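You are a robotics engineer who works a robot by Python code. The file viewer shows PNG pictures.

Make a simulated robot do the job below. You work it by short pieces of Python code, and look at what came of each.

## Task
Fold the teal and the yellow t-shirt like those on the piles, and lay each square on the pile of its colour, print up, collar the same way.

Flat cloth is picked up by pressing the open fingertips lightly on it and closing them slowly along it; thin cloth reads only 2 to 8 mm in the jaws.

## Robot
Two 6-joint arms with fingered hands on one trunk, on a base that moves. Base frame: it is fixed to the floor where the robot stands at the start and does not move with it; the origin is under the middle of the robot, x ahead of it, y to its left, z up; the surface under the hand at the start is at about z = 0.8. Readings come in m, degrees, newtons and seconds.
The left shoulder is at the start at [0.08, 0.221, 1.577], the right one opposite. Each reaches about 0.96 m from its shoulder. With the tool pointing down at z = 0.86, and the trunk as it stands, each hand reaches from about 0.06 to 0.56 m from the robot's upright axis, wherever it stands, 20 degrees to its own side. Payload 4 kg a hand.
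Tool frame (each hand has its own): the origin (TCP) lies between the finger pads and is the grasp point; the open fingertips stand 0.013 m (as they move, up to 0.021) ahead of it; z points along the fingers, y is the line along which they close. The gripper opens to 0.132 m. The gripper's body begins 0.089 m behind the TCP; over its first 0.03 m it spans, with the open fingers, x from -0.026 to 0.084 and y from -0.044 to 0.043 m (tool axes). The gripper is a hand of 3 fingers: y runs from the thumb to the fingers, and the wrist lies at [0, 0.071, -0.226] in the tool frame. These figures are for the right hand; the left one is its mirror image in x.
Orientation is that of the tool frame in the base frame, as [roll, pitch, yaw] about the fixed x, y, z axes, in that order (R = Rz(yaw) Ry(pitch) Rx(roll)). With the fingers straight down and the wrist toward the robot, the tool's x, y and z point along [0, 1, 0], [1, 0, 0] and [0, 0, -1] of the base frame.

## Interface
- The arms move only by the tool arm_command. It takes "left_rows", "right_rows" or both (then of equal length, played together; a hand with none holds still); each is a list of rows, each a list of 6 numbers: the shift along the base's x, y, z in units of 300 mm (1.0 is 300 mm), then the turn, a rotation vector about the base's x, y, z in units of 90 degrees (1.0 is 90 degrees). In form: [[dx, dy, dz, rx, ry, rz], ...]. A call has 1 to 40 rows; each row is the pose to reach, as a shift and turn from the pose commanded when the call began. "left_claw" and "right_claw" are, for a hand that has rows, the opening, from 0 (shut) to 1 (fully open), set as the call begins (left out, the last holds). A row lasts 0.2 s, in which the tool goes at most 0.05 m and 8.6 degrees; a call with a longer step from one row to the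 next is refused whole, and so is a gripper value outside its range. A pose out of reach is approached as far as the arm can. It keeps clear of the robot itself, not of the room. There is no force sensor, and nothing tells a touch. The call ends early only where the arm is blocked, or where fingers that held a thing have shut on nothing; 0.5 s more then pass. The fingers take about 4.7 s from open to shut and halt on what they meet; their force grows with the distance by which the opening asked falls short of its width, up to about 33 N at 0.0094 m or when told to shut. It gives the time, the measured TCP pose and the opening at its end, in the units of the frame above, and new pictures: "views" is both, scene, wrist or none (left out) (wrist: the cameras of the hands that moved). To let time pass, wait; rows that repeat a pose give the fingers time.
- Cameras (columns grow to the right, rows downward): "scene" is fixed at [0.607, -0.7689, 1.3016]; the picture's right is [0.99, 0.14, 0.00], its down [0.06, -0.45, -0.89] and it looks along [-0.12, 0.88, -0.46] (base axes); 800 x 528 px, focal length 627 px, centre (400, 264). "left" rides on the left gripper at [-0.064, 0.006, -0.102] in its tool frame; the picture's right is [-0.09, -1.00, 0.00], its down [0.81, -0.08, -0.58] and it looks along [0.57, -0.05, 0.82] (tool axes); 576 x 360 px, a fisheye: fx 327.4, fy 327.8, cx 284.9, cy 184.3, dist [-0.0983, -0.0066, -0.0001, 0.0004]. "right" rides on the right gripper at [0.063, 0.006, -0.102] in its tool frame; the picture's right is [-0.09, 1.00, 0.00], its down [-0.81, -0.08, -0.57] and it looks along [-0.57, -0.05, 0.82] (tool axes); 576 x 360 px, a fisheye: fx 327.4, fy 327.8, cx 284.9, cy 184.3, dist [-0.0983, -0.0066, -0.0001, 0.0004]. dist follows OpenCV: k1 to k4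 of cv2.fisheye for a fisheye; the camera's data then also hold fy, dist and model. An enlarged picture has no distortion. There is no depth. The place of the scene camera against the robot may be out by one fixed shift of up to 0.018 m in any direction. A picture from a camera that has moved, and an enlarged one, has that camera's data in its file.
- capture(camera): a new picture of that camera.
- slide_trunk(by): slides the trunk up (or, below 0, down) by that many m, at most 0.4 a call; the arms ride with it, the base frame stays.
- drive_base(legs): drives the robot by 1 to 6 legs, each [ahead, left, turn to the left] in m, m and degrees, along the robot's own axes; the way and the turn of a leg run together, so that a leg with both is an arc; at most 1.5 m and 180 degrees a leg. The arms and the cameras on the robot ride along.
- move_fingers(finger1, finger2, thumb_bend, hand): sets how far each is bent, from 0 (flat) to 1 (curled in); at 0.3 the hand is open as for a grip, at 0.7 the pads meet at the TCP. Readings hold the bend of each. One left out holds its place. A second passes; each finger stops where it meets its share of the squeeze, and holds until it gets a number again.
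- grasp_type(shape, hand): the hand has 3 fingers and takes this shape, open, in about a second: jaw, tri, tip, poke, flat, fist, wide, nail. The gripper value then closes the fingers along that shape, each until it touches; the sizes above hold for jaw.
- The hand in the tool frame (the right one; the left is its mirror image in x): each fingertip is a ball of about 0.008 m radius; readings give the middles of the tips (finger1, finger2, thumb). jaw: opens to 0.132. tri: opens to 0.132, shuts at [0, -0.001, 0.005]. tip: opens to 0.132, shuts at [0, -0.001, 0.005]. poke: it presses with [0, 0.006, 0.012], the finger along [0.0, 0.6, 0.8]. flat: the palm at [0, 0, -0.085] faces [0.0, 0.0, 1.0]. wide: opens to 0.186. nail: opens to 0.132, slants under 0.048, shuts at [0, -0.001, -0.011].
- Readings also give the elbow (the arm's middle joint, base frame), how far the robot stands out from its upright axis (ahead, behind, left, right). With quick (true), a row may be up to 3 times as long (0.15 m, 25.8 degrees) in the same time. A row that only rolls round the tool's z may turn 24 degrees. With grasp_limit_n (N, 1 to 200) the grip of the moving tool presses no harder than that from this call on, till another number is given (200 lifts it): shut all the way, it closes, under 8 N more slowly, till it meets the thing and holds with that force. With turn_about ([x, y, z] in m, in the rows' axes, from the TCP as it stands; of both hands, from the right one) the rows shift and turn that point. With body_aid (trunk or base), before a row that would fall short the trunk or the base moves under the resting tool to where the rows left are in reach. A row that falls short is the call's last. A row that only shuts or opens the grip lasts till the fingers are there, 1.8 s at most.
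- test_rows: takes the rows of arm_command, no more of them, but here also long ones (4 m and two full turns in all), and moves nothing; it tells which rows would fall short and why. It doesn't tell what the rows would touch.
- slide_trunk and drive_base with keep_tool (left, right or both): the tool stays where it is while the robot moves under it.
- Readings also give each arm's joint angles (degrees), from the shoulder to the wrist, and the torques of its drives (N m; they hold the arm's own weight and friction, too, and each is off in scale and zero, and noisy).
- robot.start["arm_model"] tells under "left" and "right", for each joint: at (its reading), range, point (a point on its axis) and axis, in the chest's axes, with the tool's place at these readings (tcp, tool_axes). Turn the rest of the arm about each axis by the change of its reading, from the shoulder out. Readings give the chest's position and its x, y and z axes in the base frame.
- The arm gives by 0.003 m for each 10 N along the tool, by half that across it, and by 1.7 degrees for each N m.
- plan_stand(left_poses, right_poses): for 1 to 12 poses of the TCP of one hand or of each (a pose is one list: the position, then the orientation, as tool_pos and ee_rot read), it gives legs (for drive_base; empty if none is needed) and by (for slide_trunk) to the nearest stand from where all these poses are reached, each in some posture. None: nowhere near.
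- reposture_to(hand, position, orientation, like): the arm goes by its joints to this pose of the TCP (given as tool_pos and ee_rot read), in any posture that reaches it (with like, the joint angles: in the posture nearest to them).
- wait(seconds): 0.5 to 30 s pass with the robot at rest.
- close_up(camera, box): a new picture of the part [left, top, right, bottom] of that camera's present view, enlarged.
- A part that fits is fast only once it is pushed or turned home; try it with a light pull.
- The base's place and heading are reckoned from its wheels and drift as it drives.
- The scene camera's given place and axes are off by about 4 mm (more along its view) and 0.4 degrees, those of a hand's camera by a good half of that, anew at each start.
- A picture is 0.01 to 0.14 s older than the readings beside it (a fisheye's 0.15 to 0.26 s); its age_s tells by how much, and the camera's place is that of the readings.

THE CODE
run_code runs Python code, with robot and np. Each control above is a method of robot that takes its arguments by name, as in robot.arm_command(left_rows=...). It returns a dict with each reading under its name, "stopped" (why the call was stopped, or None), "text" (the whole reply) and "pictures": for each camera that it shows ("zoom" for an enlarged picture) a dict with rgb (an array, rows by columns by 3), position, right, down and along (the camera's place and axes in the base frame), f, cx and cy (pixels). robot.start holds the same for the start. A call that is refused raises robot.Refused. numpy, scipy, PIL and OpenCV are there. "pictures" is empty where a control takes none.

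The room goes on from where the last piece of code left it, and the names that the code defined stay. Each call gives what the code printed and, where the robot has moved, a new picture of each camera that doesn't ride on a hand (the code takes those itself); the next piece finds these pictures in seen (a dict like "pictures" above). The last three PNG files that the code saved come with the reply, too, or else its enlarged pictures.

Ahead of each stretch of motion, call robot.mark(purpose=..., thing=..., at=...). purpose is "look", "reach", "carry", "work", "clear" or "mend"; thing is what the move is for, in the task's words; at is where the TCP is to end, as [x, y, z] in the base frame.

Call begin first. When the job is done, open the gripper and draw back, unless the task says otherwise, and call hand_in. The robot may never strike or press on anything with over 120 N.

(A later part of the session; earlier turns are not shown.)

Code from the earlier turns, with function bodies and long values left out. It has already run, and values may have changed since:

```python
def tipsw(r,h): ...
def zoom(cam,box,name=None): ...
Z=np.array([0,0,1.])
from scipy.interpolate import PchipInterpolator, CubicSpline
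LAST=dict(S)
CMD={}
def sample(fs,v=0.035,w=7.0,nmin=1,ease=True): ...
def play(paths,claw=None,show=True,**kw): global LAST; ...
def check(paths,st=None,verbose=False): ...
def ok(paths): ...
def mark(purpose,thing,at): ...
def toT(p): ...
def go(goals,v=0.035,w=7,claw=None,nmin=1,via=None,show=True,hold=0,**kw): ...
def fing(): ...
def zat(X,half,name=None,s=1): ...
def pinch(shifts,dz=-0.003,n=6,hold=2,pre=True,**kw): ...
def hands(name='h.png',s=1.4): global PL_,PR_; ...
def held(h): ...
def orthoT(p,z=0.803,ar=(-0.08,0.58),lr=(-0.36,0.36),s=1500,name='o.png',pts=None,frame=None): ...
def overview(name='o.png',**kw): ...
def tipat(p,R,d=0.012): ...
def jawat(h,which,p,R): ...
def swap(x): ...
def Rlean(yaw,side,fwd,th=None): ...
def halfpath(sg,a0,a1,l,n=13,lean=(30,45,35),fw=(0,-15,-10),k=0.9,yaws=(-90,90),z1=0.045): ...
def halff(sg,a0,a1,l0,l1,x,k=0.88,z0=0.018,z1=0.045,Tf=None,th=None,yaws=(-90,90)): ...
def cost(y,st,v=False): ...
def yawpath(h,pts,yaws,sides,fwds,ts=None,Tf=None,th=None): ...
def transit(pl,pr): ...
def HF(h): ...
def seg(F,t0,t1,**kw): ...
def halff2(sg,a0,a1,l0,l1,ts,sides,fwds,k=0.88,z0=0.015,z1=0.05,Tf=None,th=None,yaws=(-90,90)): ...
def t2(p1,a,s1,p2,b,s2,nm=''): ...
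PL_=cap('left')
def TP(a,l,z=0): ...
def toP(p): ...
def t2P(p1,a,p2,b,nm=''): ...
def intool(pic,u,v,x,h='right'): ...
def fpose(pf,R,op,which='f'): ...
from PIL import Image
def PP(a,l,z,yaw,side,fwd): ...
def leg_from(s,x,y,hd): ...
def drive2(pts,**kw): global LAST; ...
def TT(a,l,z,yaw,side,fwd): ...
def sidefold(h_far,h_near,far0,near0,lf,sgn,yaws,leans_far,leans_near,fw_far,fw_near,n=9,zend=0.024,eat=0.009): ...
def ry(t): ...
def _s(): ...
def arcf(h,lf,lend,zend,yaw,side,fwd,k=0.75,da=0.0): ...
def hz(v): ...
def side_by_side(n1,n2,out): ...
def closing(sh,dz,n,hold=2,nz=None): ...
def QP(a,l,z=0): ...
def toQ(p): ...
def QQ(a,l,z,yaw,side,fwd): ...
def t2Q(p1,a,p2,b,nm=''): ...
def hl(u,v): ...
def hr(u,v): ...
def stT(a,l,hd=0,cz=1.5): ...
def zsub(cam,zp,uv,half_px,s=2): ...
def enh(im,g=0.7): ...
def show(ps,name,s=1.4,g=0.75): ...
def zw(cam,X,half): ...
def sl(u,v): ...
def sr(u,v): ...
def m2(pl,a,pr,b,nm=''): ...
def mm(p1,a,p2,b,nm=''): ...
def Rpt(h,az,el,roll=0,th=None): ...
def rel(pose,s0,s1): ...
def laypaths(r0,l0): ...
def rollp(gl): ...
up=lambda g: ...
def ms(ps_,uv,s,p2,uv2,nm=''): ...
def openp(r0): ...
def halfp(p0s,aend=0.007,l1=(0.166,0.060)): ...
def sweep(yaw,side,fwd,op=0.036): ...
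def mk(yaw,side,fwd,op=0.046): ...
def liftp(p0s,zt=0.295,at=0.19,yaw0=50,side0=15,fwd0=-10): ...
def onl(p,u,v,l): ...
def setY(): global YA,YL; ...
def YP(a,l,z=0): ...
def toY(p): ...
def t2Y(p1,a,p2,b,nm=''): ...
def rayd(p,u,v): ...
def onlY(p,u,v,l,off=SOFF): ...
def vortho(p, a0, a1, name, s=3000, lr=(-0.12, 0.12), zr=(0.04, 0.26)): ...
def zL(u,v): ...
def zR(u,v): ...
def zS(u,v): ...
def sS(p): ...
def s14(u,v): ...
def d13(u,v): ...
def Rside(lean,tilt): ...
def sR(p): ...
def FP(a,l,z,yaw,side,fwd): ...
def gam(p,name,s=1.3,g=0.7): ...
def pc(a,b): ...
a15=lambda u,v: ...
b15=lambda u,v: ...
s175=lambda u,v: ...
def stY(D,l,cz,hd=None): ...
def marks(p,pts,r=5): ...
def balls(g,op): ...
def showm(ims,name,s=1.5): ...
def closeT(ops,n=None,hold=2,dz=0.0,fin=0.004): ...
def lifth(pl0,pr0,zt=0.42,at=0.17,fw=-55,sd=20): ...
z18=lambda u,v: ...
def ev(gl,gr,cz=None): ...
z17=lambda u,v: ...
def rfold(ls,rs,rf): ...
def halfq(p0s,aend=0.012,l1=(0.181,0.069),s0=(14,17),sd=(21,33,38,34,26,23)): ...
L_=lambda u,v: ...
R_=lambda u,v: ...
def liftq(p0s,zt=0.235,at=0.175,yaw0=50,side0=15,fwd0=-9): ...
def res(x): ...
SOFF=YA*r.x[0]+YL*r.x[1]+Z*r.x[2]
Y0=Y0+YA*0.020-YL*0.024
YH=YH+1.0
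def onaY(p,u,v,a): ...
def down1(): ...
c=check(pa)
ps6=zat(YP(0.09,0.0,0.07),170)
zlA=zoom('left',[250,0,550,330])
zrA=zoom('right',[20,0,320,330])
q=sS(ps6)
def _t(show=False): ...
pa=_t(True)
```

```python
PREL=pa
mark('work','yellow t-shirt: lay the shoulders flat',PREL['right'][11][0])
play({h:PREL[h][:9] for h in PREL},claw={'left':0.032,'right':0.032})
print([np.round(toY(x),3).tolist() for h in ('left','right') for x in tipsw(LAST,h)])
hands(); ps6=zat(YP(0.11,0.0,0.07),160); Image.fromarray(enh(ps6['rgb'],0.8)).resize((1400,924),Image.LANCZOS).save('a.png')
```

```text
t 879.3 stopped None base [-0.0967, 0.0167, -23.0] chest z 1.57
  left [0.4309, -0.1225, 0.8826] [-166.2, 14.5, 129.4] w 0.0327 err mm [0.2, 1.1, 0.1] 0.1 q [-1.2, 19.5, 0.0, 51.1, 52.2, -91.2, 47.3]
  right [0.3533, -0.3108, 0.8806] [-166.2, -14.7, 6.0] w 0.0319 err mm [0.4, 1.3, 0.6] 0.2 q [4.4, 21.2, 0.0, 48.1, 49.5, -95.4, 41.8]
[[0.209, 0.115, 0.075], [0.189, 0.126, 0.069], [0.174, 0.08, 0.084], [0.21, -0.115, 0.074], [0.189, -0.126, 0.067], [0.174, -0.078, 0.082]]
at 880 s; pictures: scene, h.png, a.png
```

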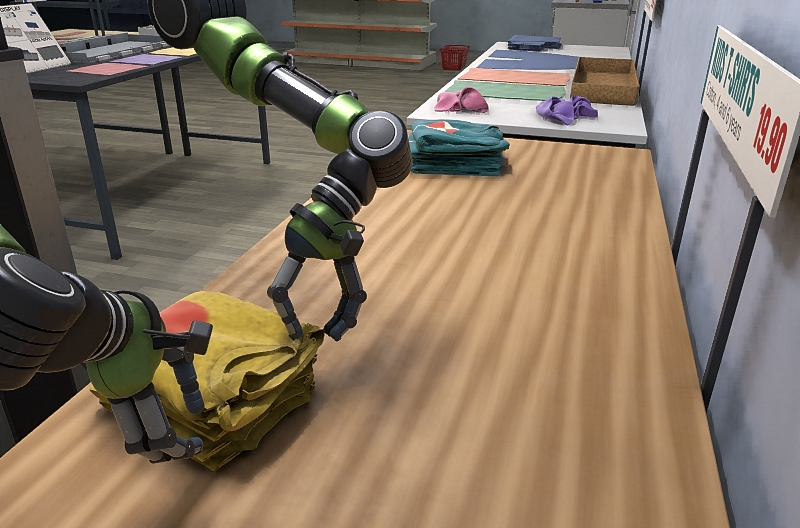

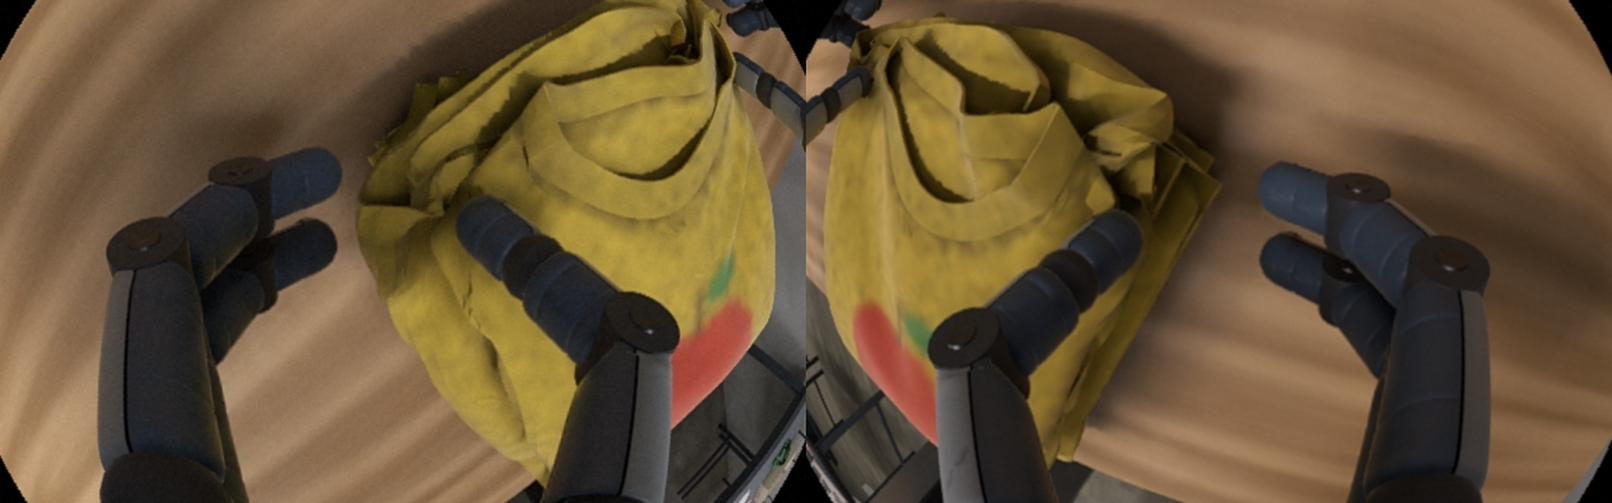

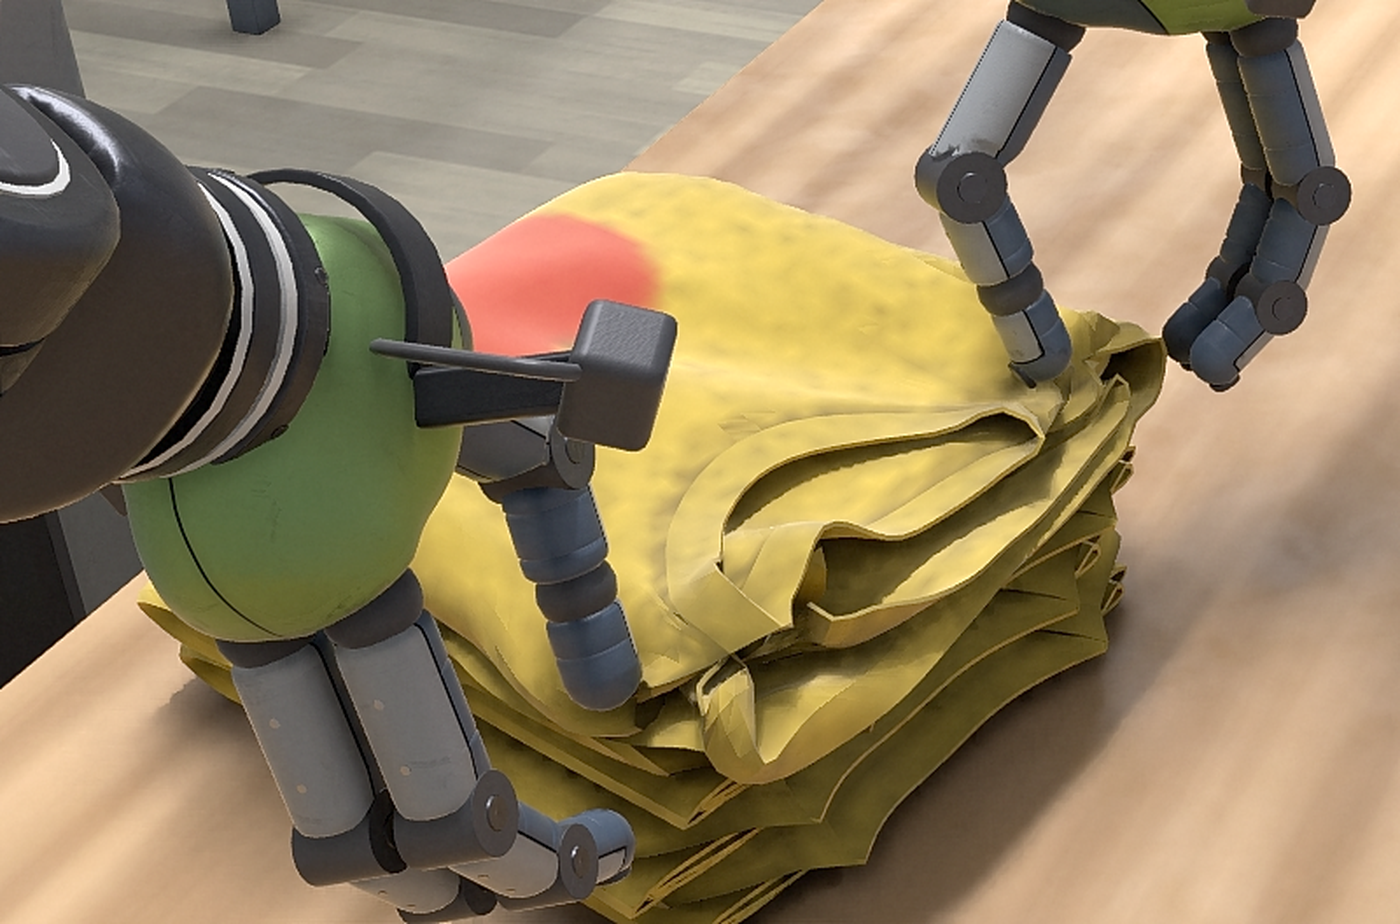

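```python
zlA=zoom('left',[240,0,560,345]); zrA=zoom('right',[10,0,330,345]); show([zlA,zrA],'b.png',1.5)
q=sS(ps6)
t2Y(q,s175(1043,437),PL_,hl(549,83),'L neck tip'); t2Y(PL_,hl(549,83),PR_,hr(905,38),'L neck tip')
t2Y(q,s175(792,626),PR_,hr(1056,104),'R neck tip'); t2Y(PL_,hl(712,18),PR_,hr(1056,104),'R neck tip')
t2Y(q,s175(1163,342),PL_,hl(360,205),'L hem corner'); t2Y(q,s175(762,782),PR_,hr(1172,125),'R hem corner')
t2Y(q,s175(830,645),PR_,hr(1050,95),'hem back bend')
t2Y(PL_,hl(733,255),PR_,hr(927,352),'leaf tip?')
ims=[orthoT(p,z=0.878,ar=(-0.03,0.26),lr=(-0.14,0.14),s=2000,name=None,frame=(Y0,YA,YL)) for p in (PL_,PR_,q)]
Image.fromarray(enh(np.hstack([np.array(i) for i in ims]),0.85)).save('oo.png')
```

```text
L neck tip [0.205  0.0422 0.0771] [0.0027 0.0027]
L neck tip [0.2004 0.042  0.0803] [0.0028 0.0028]
R neck tip [ 0.1922 -0.0384  0.0627] [0.0021 0.0021]
R neck tip [ 0.2035 -0.052   0.0894] [0.0025 0.0025]
L hem corner [0.1956 0.1084 0.0673] [0.0027 0.0027]
R hem corner [ 0.1979 -0.0662  0.032 ] [0.0025 0.0025]
hem back bend [ 0.189  -0.0239  0.045 ] [0.002 0.002]
leaf tip? [ 0.0988 -0.0286  0.0975] [0.0057 0.0057]
at 880 s; pictures: b.png, oo.png
```

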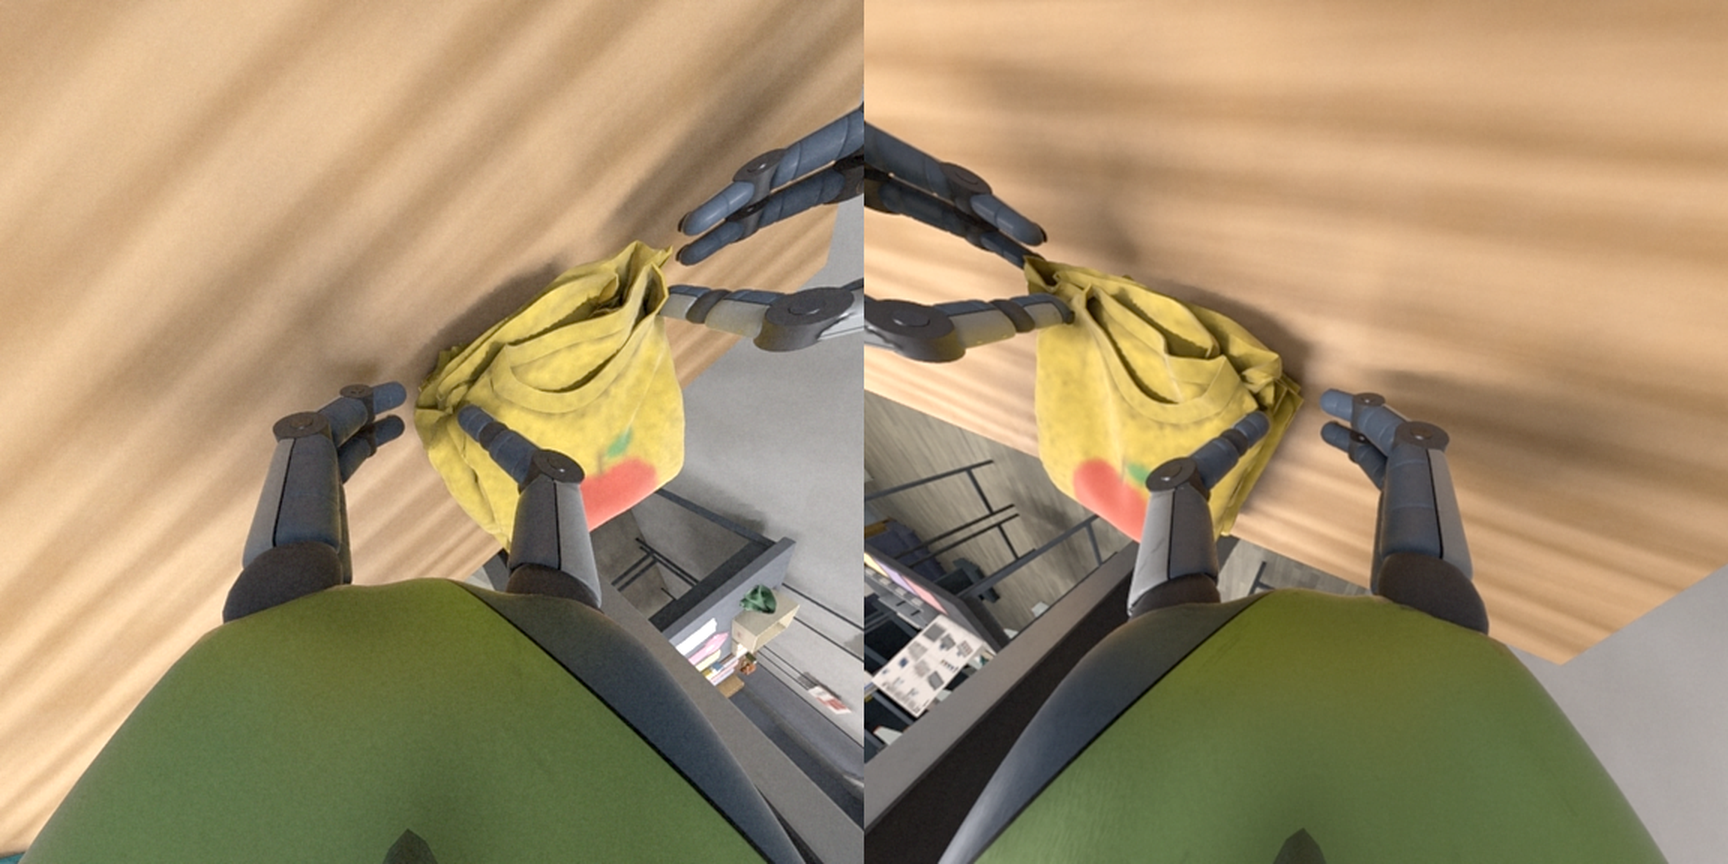

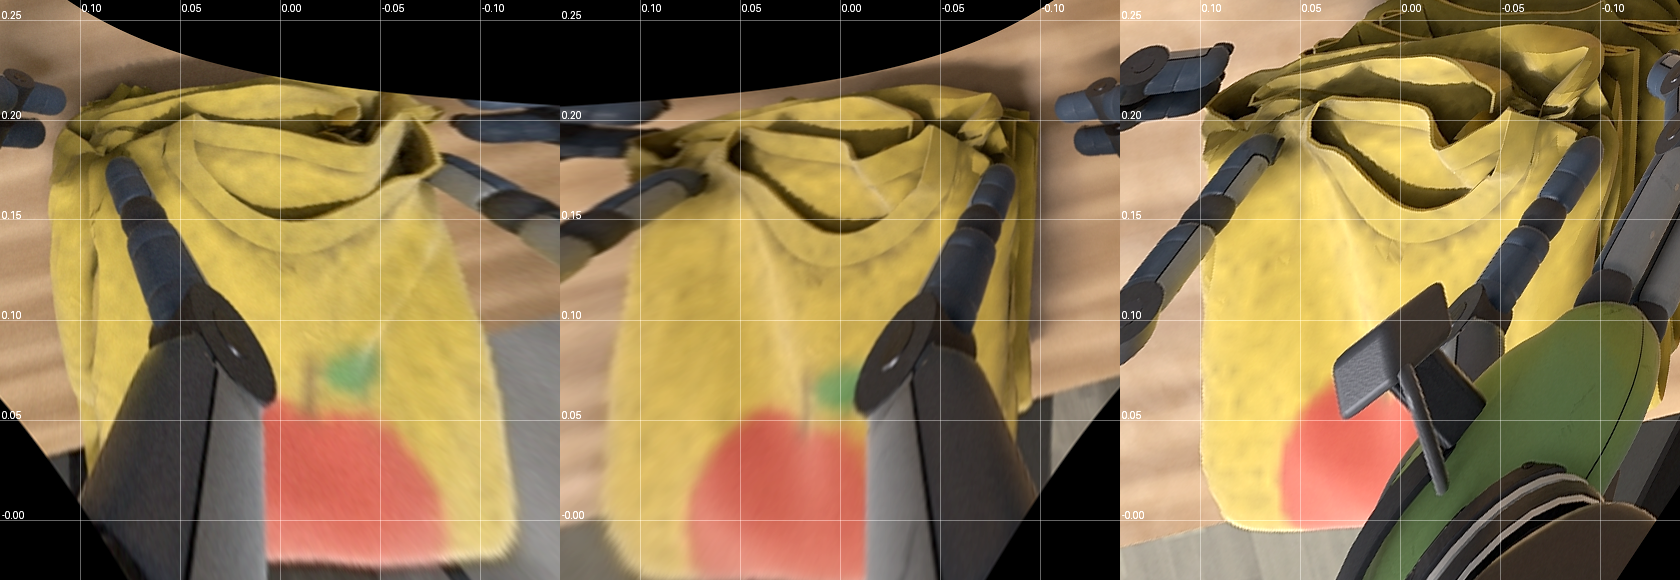

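```python
def _t():
    pa={}
    for h,s in (('left',1),('right',-1)):
        p,R=CMD[h]; dl=-0.001 if s>0 else -0.003
        rows=[(p+YA*a+YL*dl*w+s*YL*o+Z*z,R) for a,w,o,z in ((0.003,0.3,0,0),(0.007,0.7,0,0),(0.010,1,0,0.002),(0.011,1,0.001,0.008),(0.011,1,0.002,0.017))]
        f=yawpath(h,[rows[-1][0],rows[-1][0]+Z*0.03+s*YL*0.002,YP(0.165,s*0.108,0.185)],s*np.array([60,62,74]),s*np.array([19,19,17]),[-6,-7,-13],ts=[0,0.3,1],th=YH)
        pa[h]=rows+[f(x) for x in (0.13,0.3,0.5,0.7,0.88,1)]
    return pa
pa=_t(); c=check(pa); print(c); assert c[0]>2 and ok(pa)
mark('clear','yellow t-shirt',pa['right'][-1][0])
play(pa)
hands(); ps6=zat(YP(0.11,0.0,0.06),160); Image.fromarray(enh(ps6['rgb'],0.8)).resize((1400,924),Image.LANCZOS).save('a.png')
q=sS(ps6)
ims=[orthoT(p,z=0.878,ar=(-0.03,0.26),lr=(-0.14,0.14),s=2000,name=None,frame=(Y0,YA,YL)) for p in (PL_,PR_,q)]
Image.fromarray(enh(np.hstack([np.array(i) for i in ims]),0.85)).save('oo.png')
```

```text
(np.float64(22.1), np.float64(0.135), np.float64(8.0))
t 882.7 stopped None base [-0.0968, 0.0167, -23.0] chest z 1.5701
  left [0.4139, -0.1081, 0.9854] [-166.7, 16.7, 143.6] w 0.0327 err mm [0.3, 0.8, 0.4] 0.4 q [-0.7, 4.2, 0.0, 89.2, 55.1, -92.3, 71.9]
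  right [0.3321, -0.3075, 0.9862] [-166.7, -16.9, -8.3] w 0.0338 err mm [0.8, 1.1, 1.2] 0.2 q [5.7, 5.5, 0.0, 87.8, 55.2, -98.6, 67.1]
at 883 s; pictures: scene, h.png, a.png, oo.png
```

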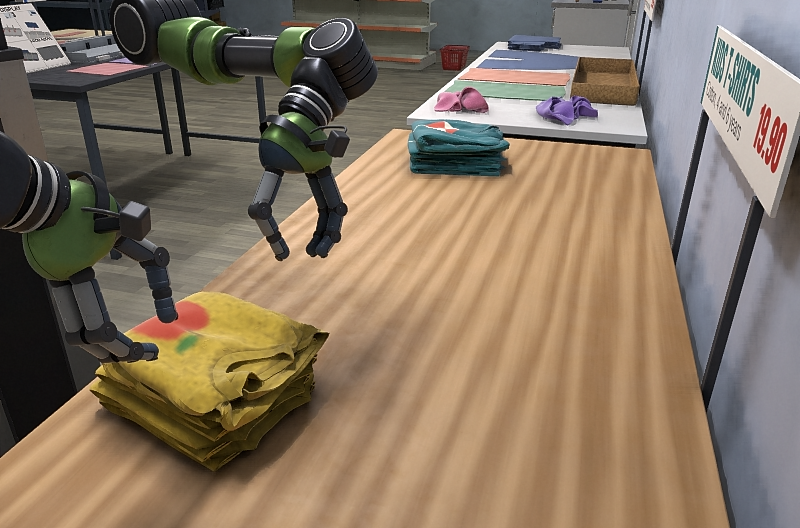

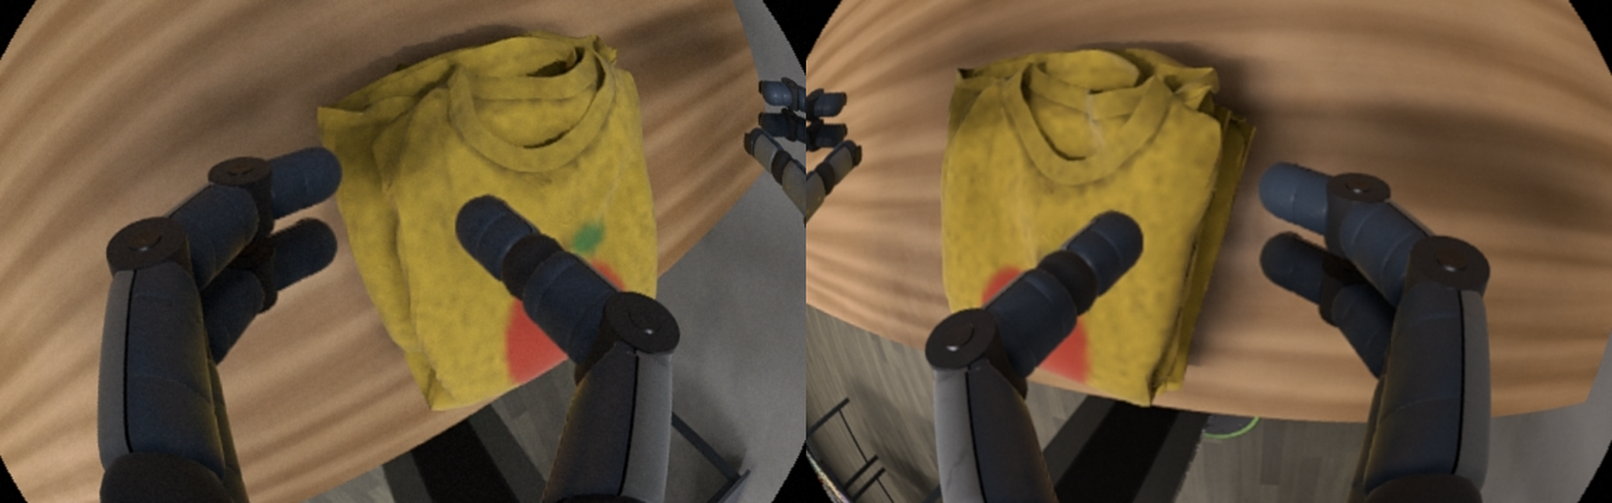

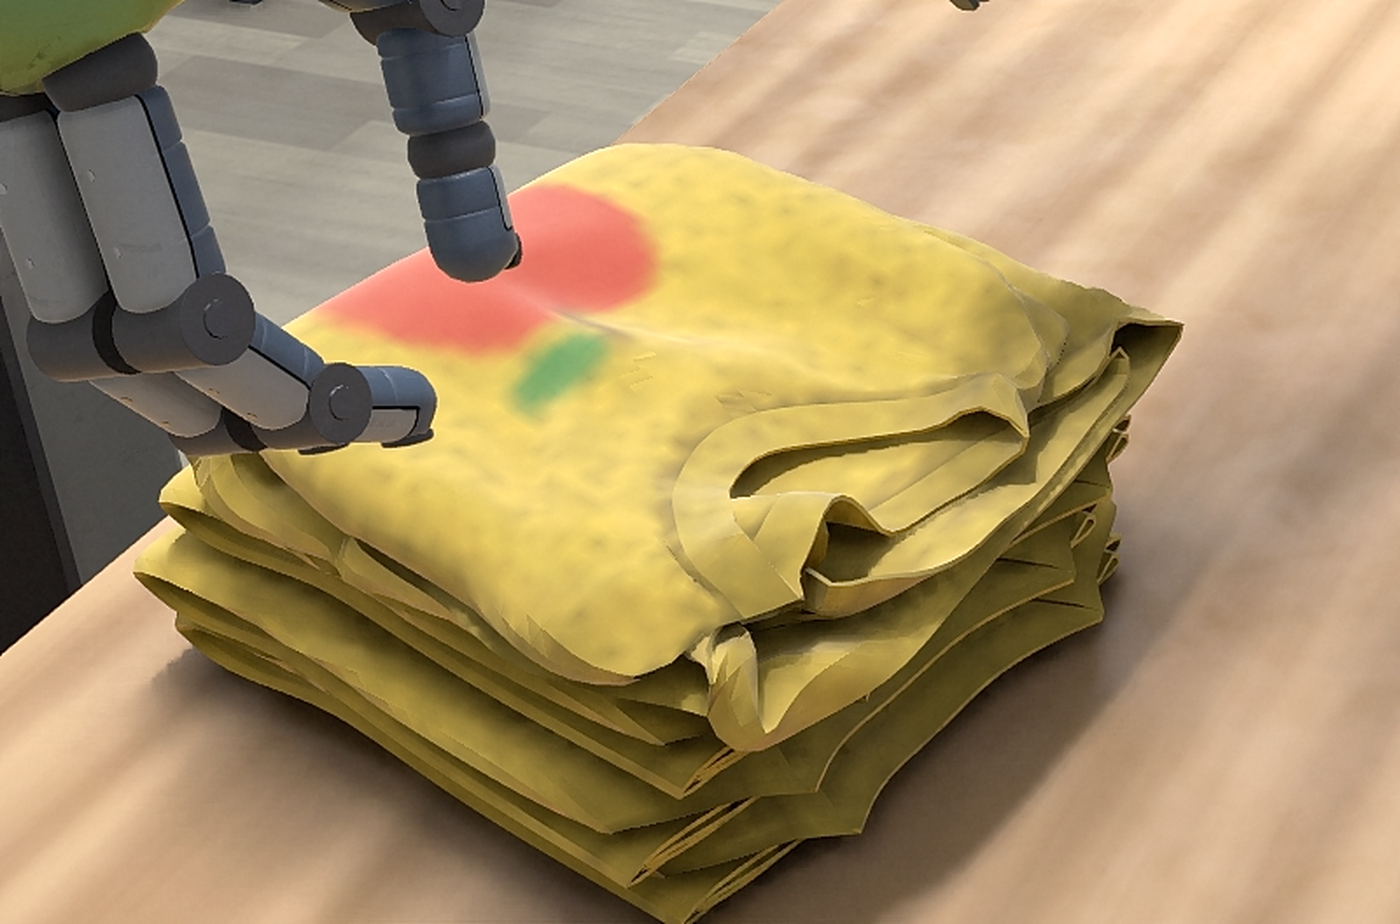

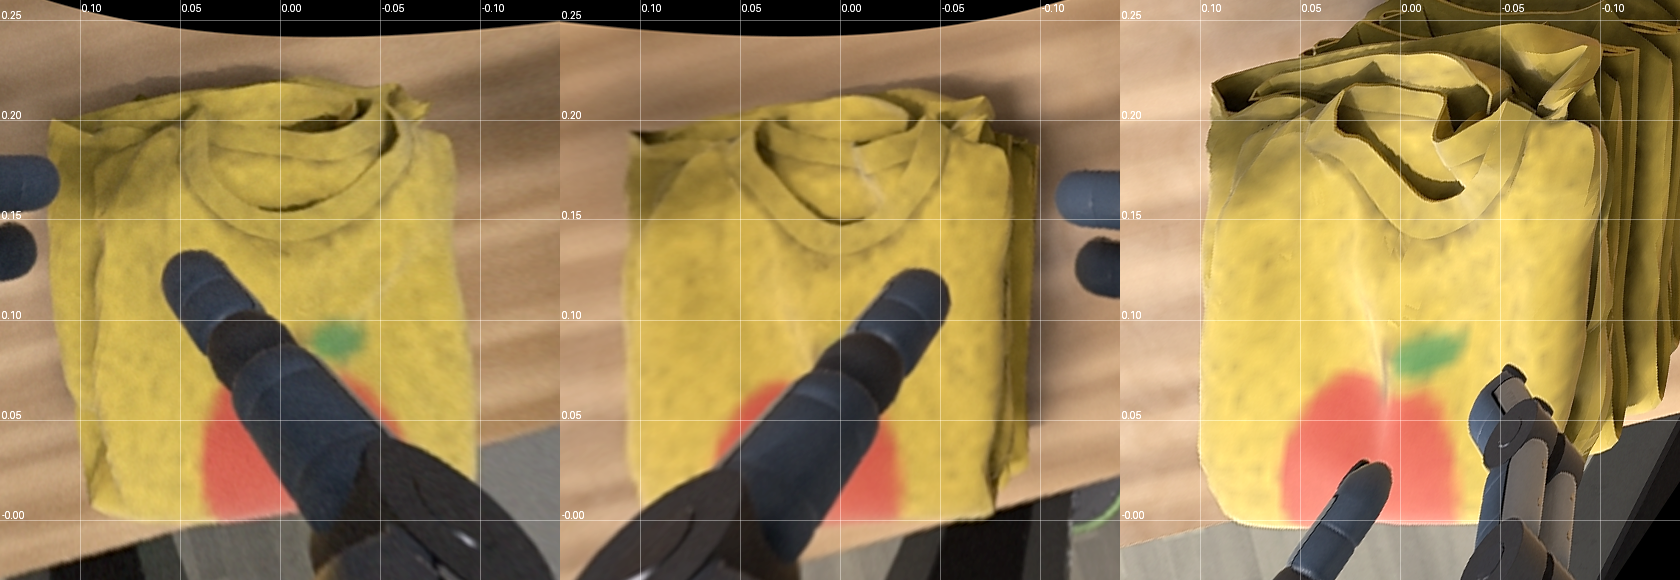

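```python
zlA=zw('left',YP(0.11,0.02,0.07),150); zrA=zw('right',YP(0.11,-0.01,0.07),150); L0,R0=PL_,PR_
for nm,a,b in (('L hem corner',(318,108),(958,69)),('L neck tip',(459,66),(1033,63)),('R hem corner',(600,37),(1213,68))): t2Y(L0,hl(*a),R0,hr(*b),nm)
fs={h:yawpath(h,[CMD[h][0],YP(0.12,s*0.135+0.012,0.245),YP(0.06,s*0.17+0.025,0.29)],s*np.array([74,72,68]),s*np.array([17,16,15]),[-13,-19,-24],th=YH) for h,s in (('left',1),('right',-1))}
pa=sample(fs,0.022,6); c=check(pa); print(len(pa['left']),c); assert c[0]>2 and ok(pa)
mark('clear','yellow t-shirt',pa['right'][-1][0])
play(pa,claw={'left':0.132,'right':0.132})
hands(); ps6=zat(YP(0.11,0.0,0.05),150); Image.fromarray(enh(ps6['rgb'],0.85)).resize((1400,924),Image.LANCZOS).save('a.png')
zt_=zoom('scene',[395,100,525,186]); Image.fromarray(enh(zt_['rgb'],0.85)).resize((1400,924),Image.LANCZOS).save('b.png')
```

```text
L hem corner [0.1969 0.1134 0.0691] [0.0032 0.0032]
L neck tip [0.2036 0.0382 0.0749] [0.0028 0.0028]
R hem corner [ 0.2148 -0.0696  0.0685] [0.0024 0.0024]
Traceback (most recent call last):
  File "code11", line 59, in check
    return evalpath(paths.get('left'),paths.get('right'),st or stand(),verbose)
  File "code8", line 23, in evalpath
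    s=pick(h,*PP[i],st)
  File "code8", line 15, in pick
    s=[x for x in ik(h,p,R,st)[:2] if x[0][4]*sign>0]
                  ~~^^^^^^^^^^
  File "code7", line 24, in ik
    Rf=rz(yaw)@ry(-(q2+q4)); M=Rf.T@Rt@R0.T   # = rz(a) ry(-q6) rz(b)
                                       ^^^^
AttributeError: 'dict' object has no attribute 'T'
at 883 s; pictures: 1759_zoom.png, 1761_zoom.png
```

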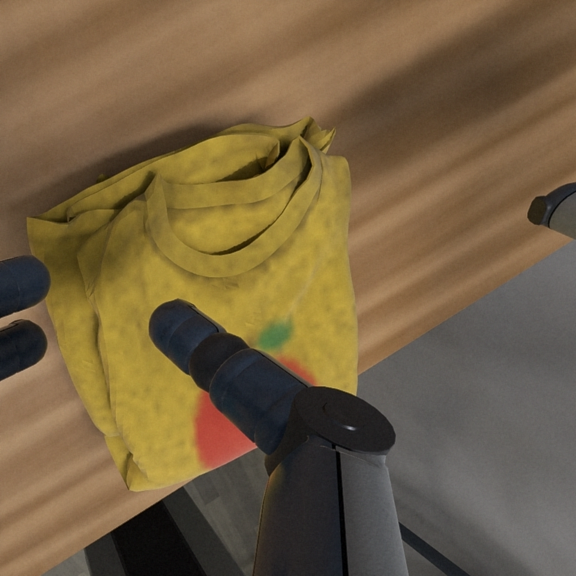

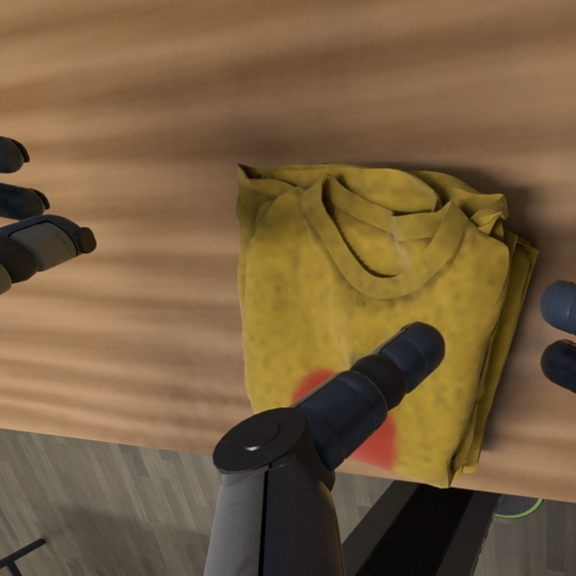

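```python
R0=np.array([[0,0.7637,0.6456],[1,0,0],[0,0.6456,-0.7637]]); U_,_,V_=np.linalg.svd(R0); R0=U_@V_
c=check(pa); print(len(pa['left']),c); assert c[0]>2 and ok(pa)
mark('clear','yellow t-shirt',pa['right'][-1][0])
play(pa,claw={'left':0.132,'right':0.132})
hands(); ps6=zat(YP(0.11,0.0,0.05),150); Image.fromarray(enh(ps6['rgb'],0.85)).resize((1400,924),Image.LANCZOS).save('a.png')
zt_=zoom('scene',[395,100,525,186]); Image.fromarray(enh(zt_['rgb'],0.85)).resize((1400,924),Image.LANCZOS).save('b.png')
```

```text
9 (np.float64(3.8), np.float64(0.152), np.float64(5.5))
t 885.1 stopped None base [-0.0967, 0.0167, -23.0] chest z 1.57
  left [0.35, 0.0124, 1.0907] [-174.8, 27.9, 136.8] w 0.1311 err mm [0.4, 0.9, 0.7] 0.2 q [14.7, -14.3, 0.0, 125.2, 55.3, -110.2, 64.4]
  right [0.2211, -0.3013, 1.0906] [-174.9, -27.6, -1.6] w 0.1315 err mm [1.0, 1.5, 0.6] 0.3 q [14.0, -13.0, 0.0, 124.2, 55.3, -111.2, 64.2]
at 885 s; pictures: scene, h.png, a.png, b.png
```

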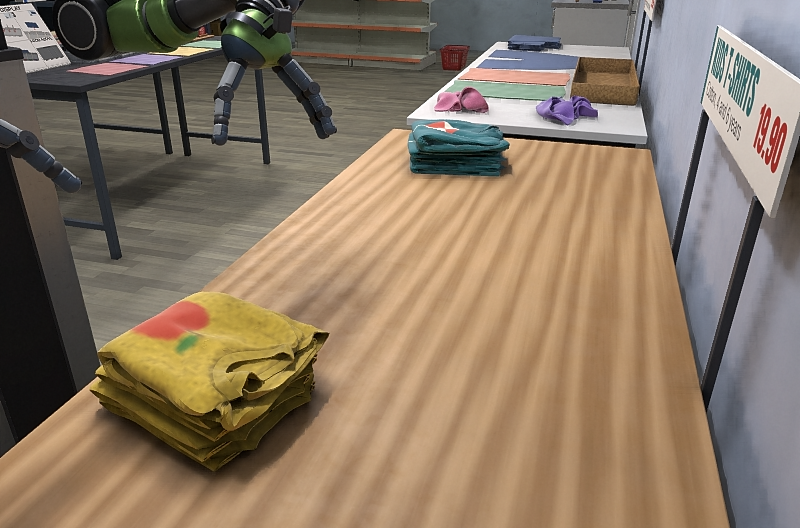

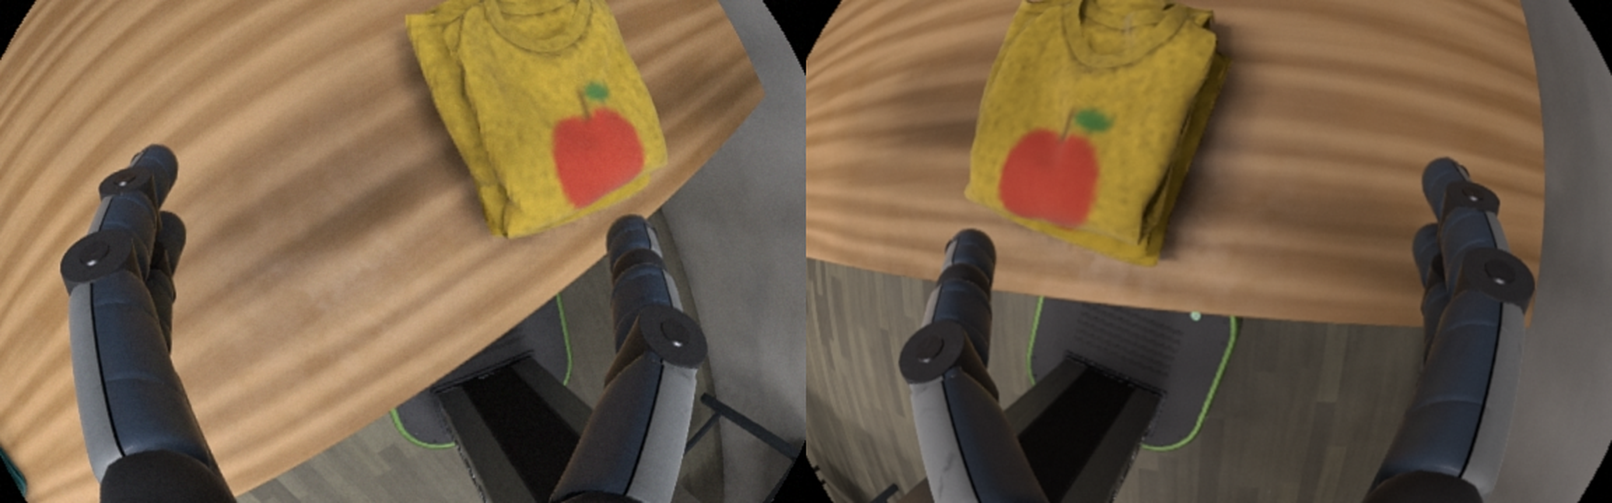

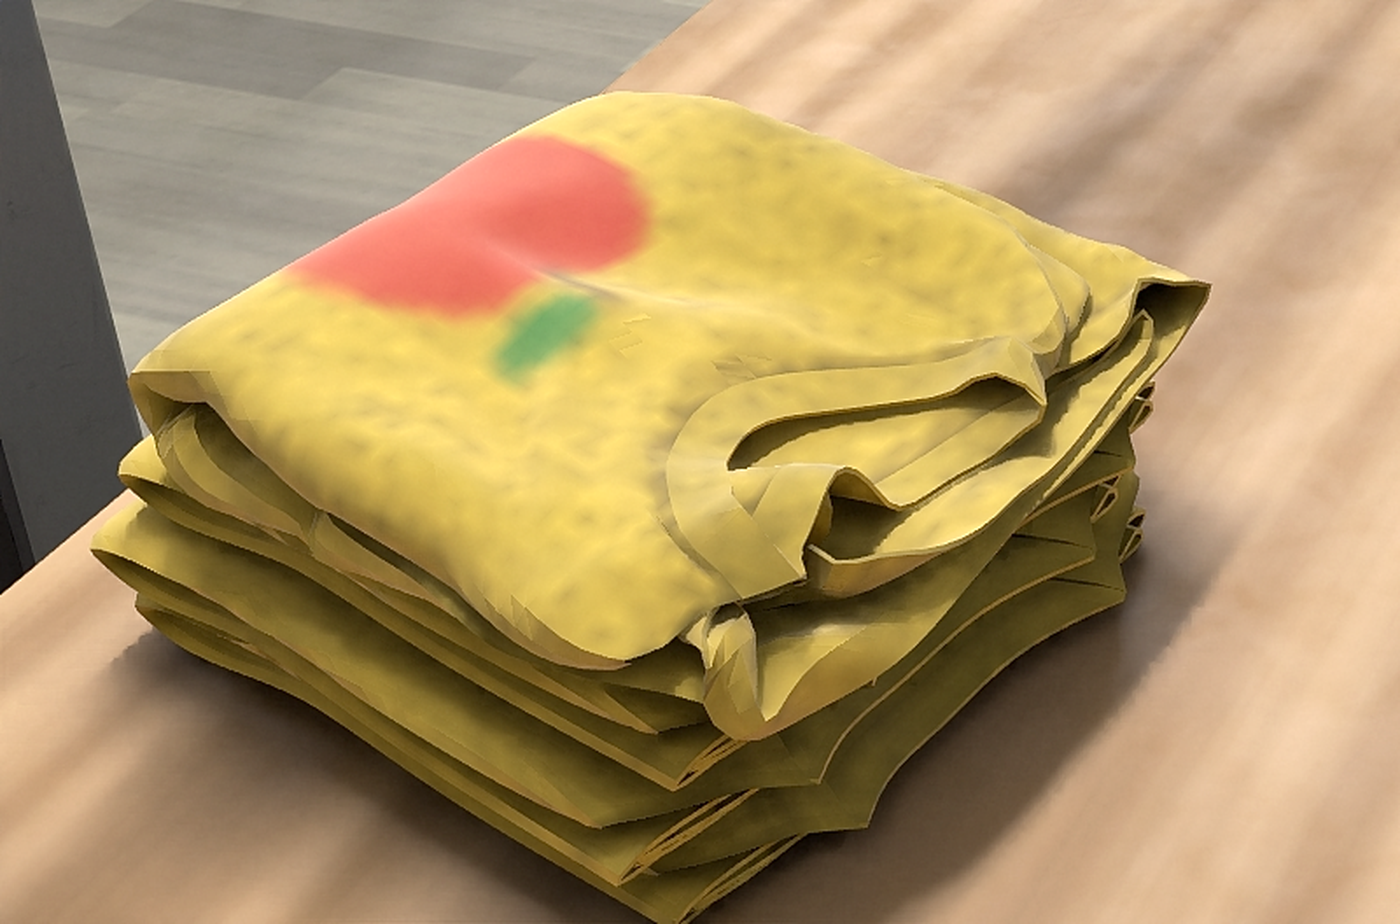

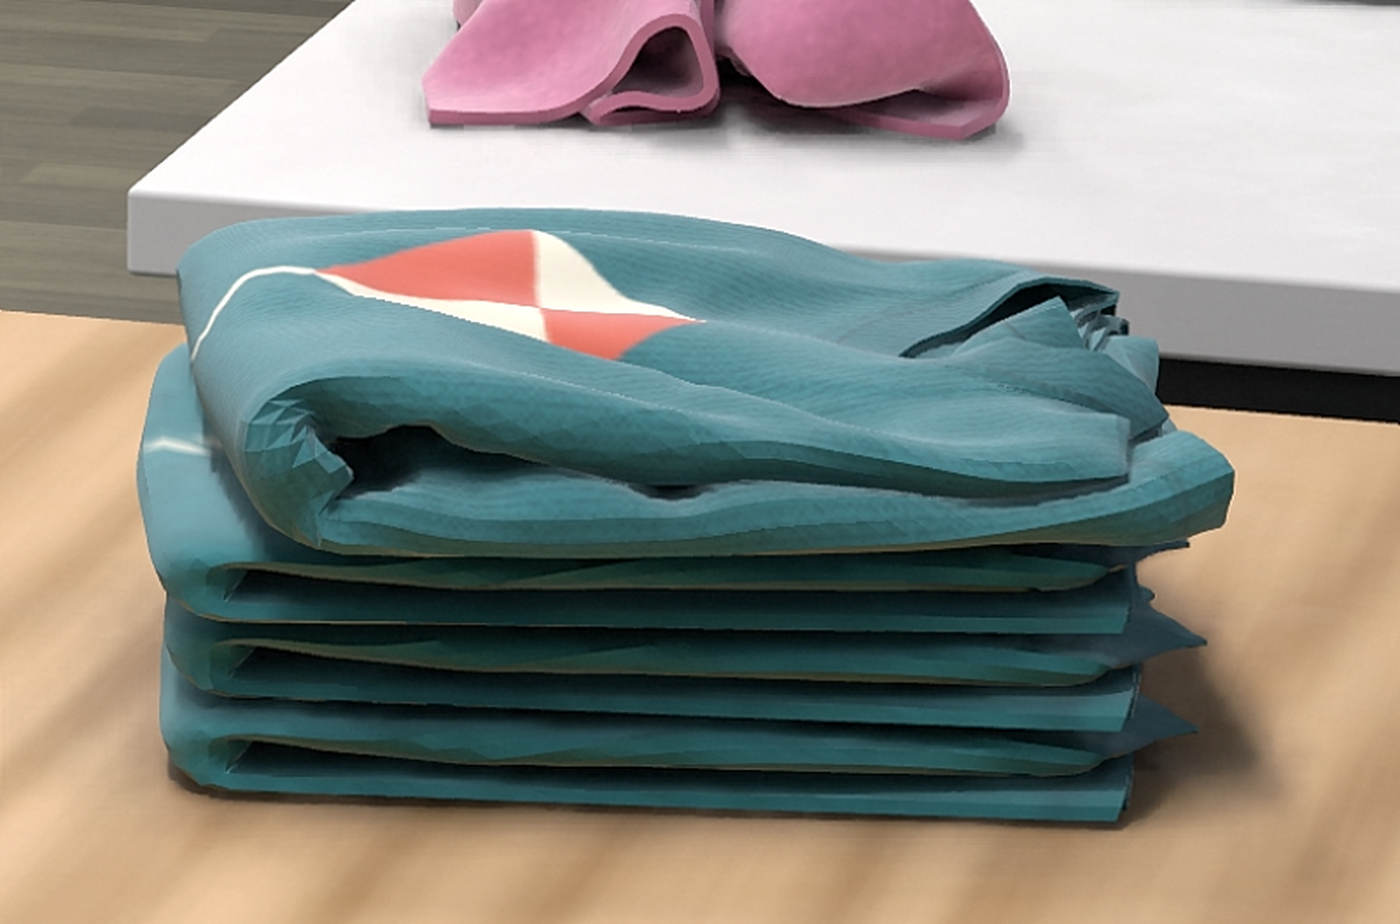

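Request:
hand_in()

```text
Handed in.
```

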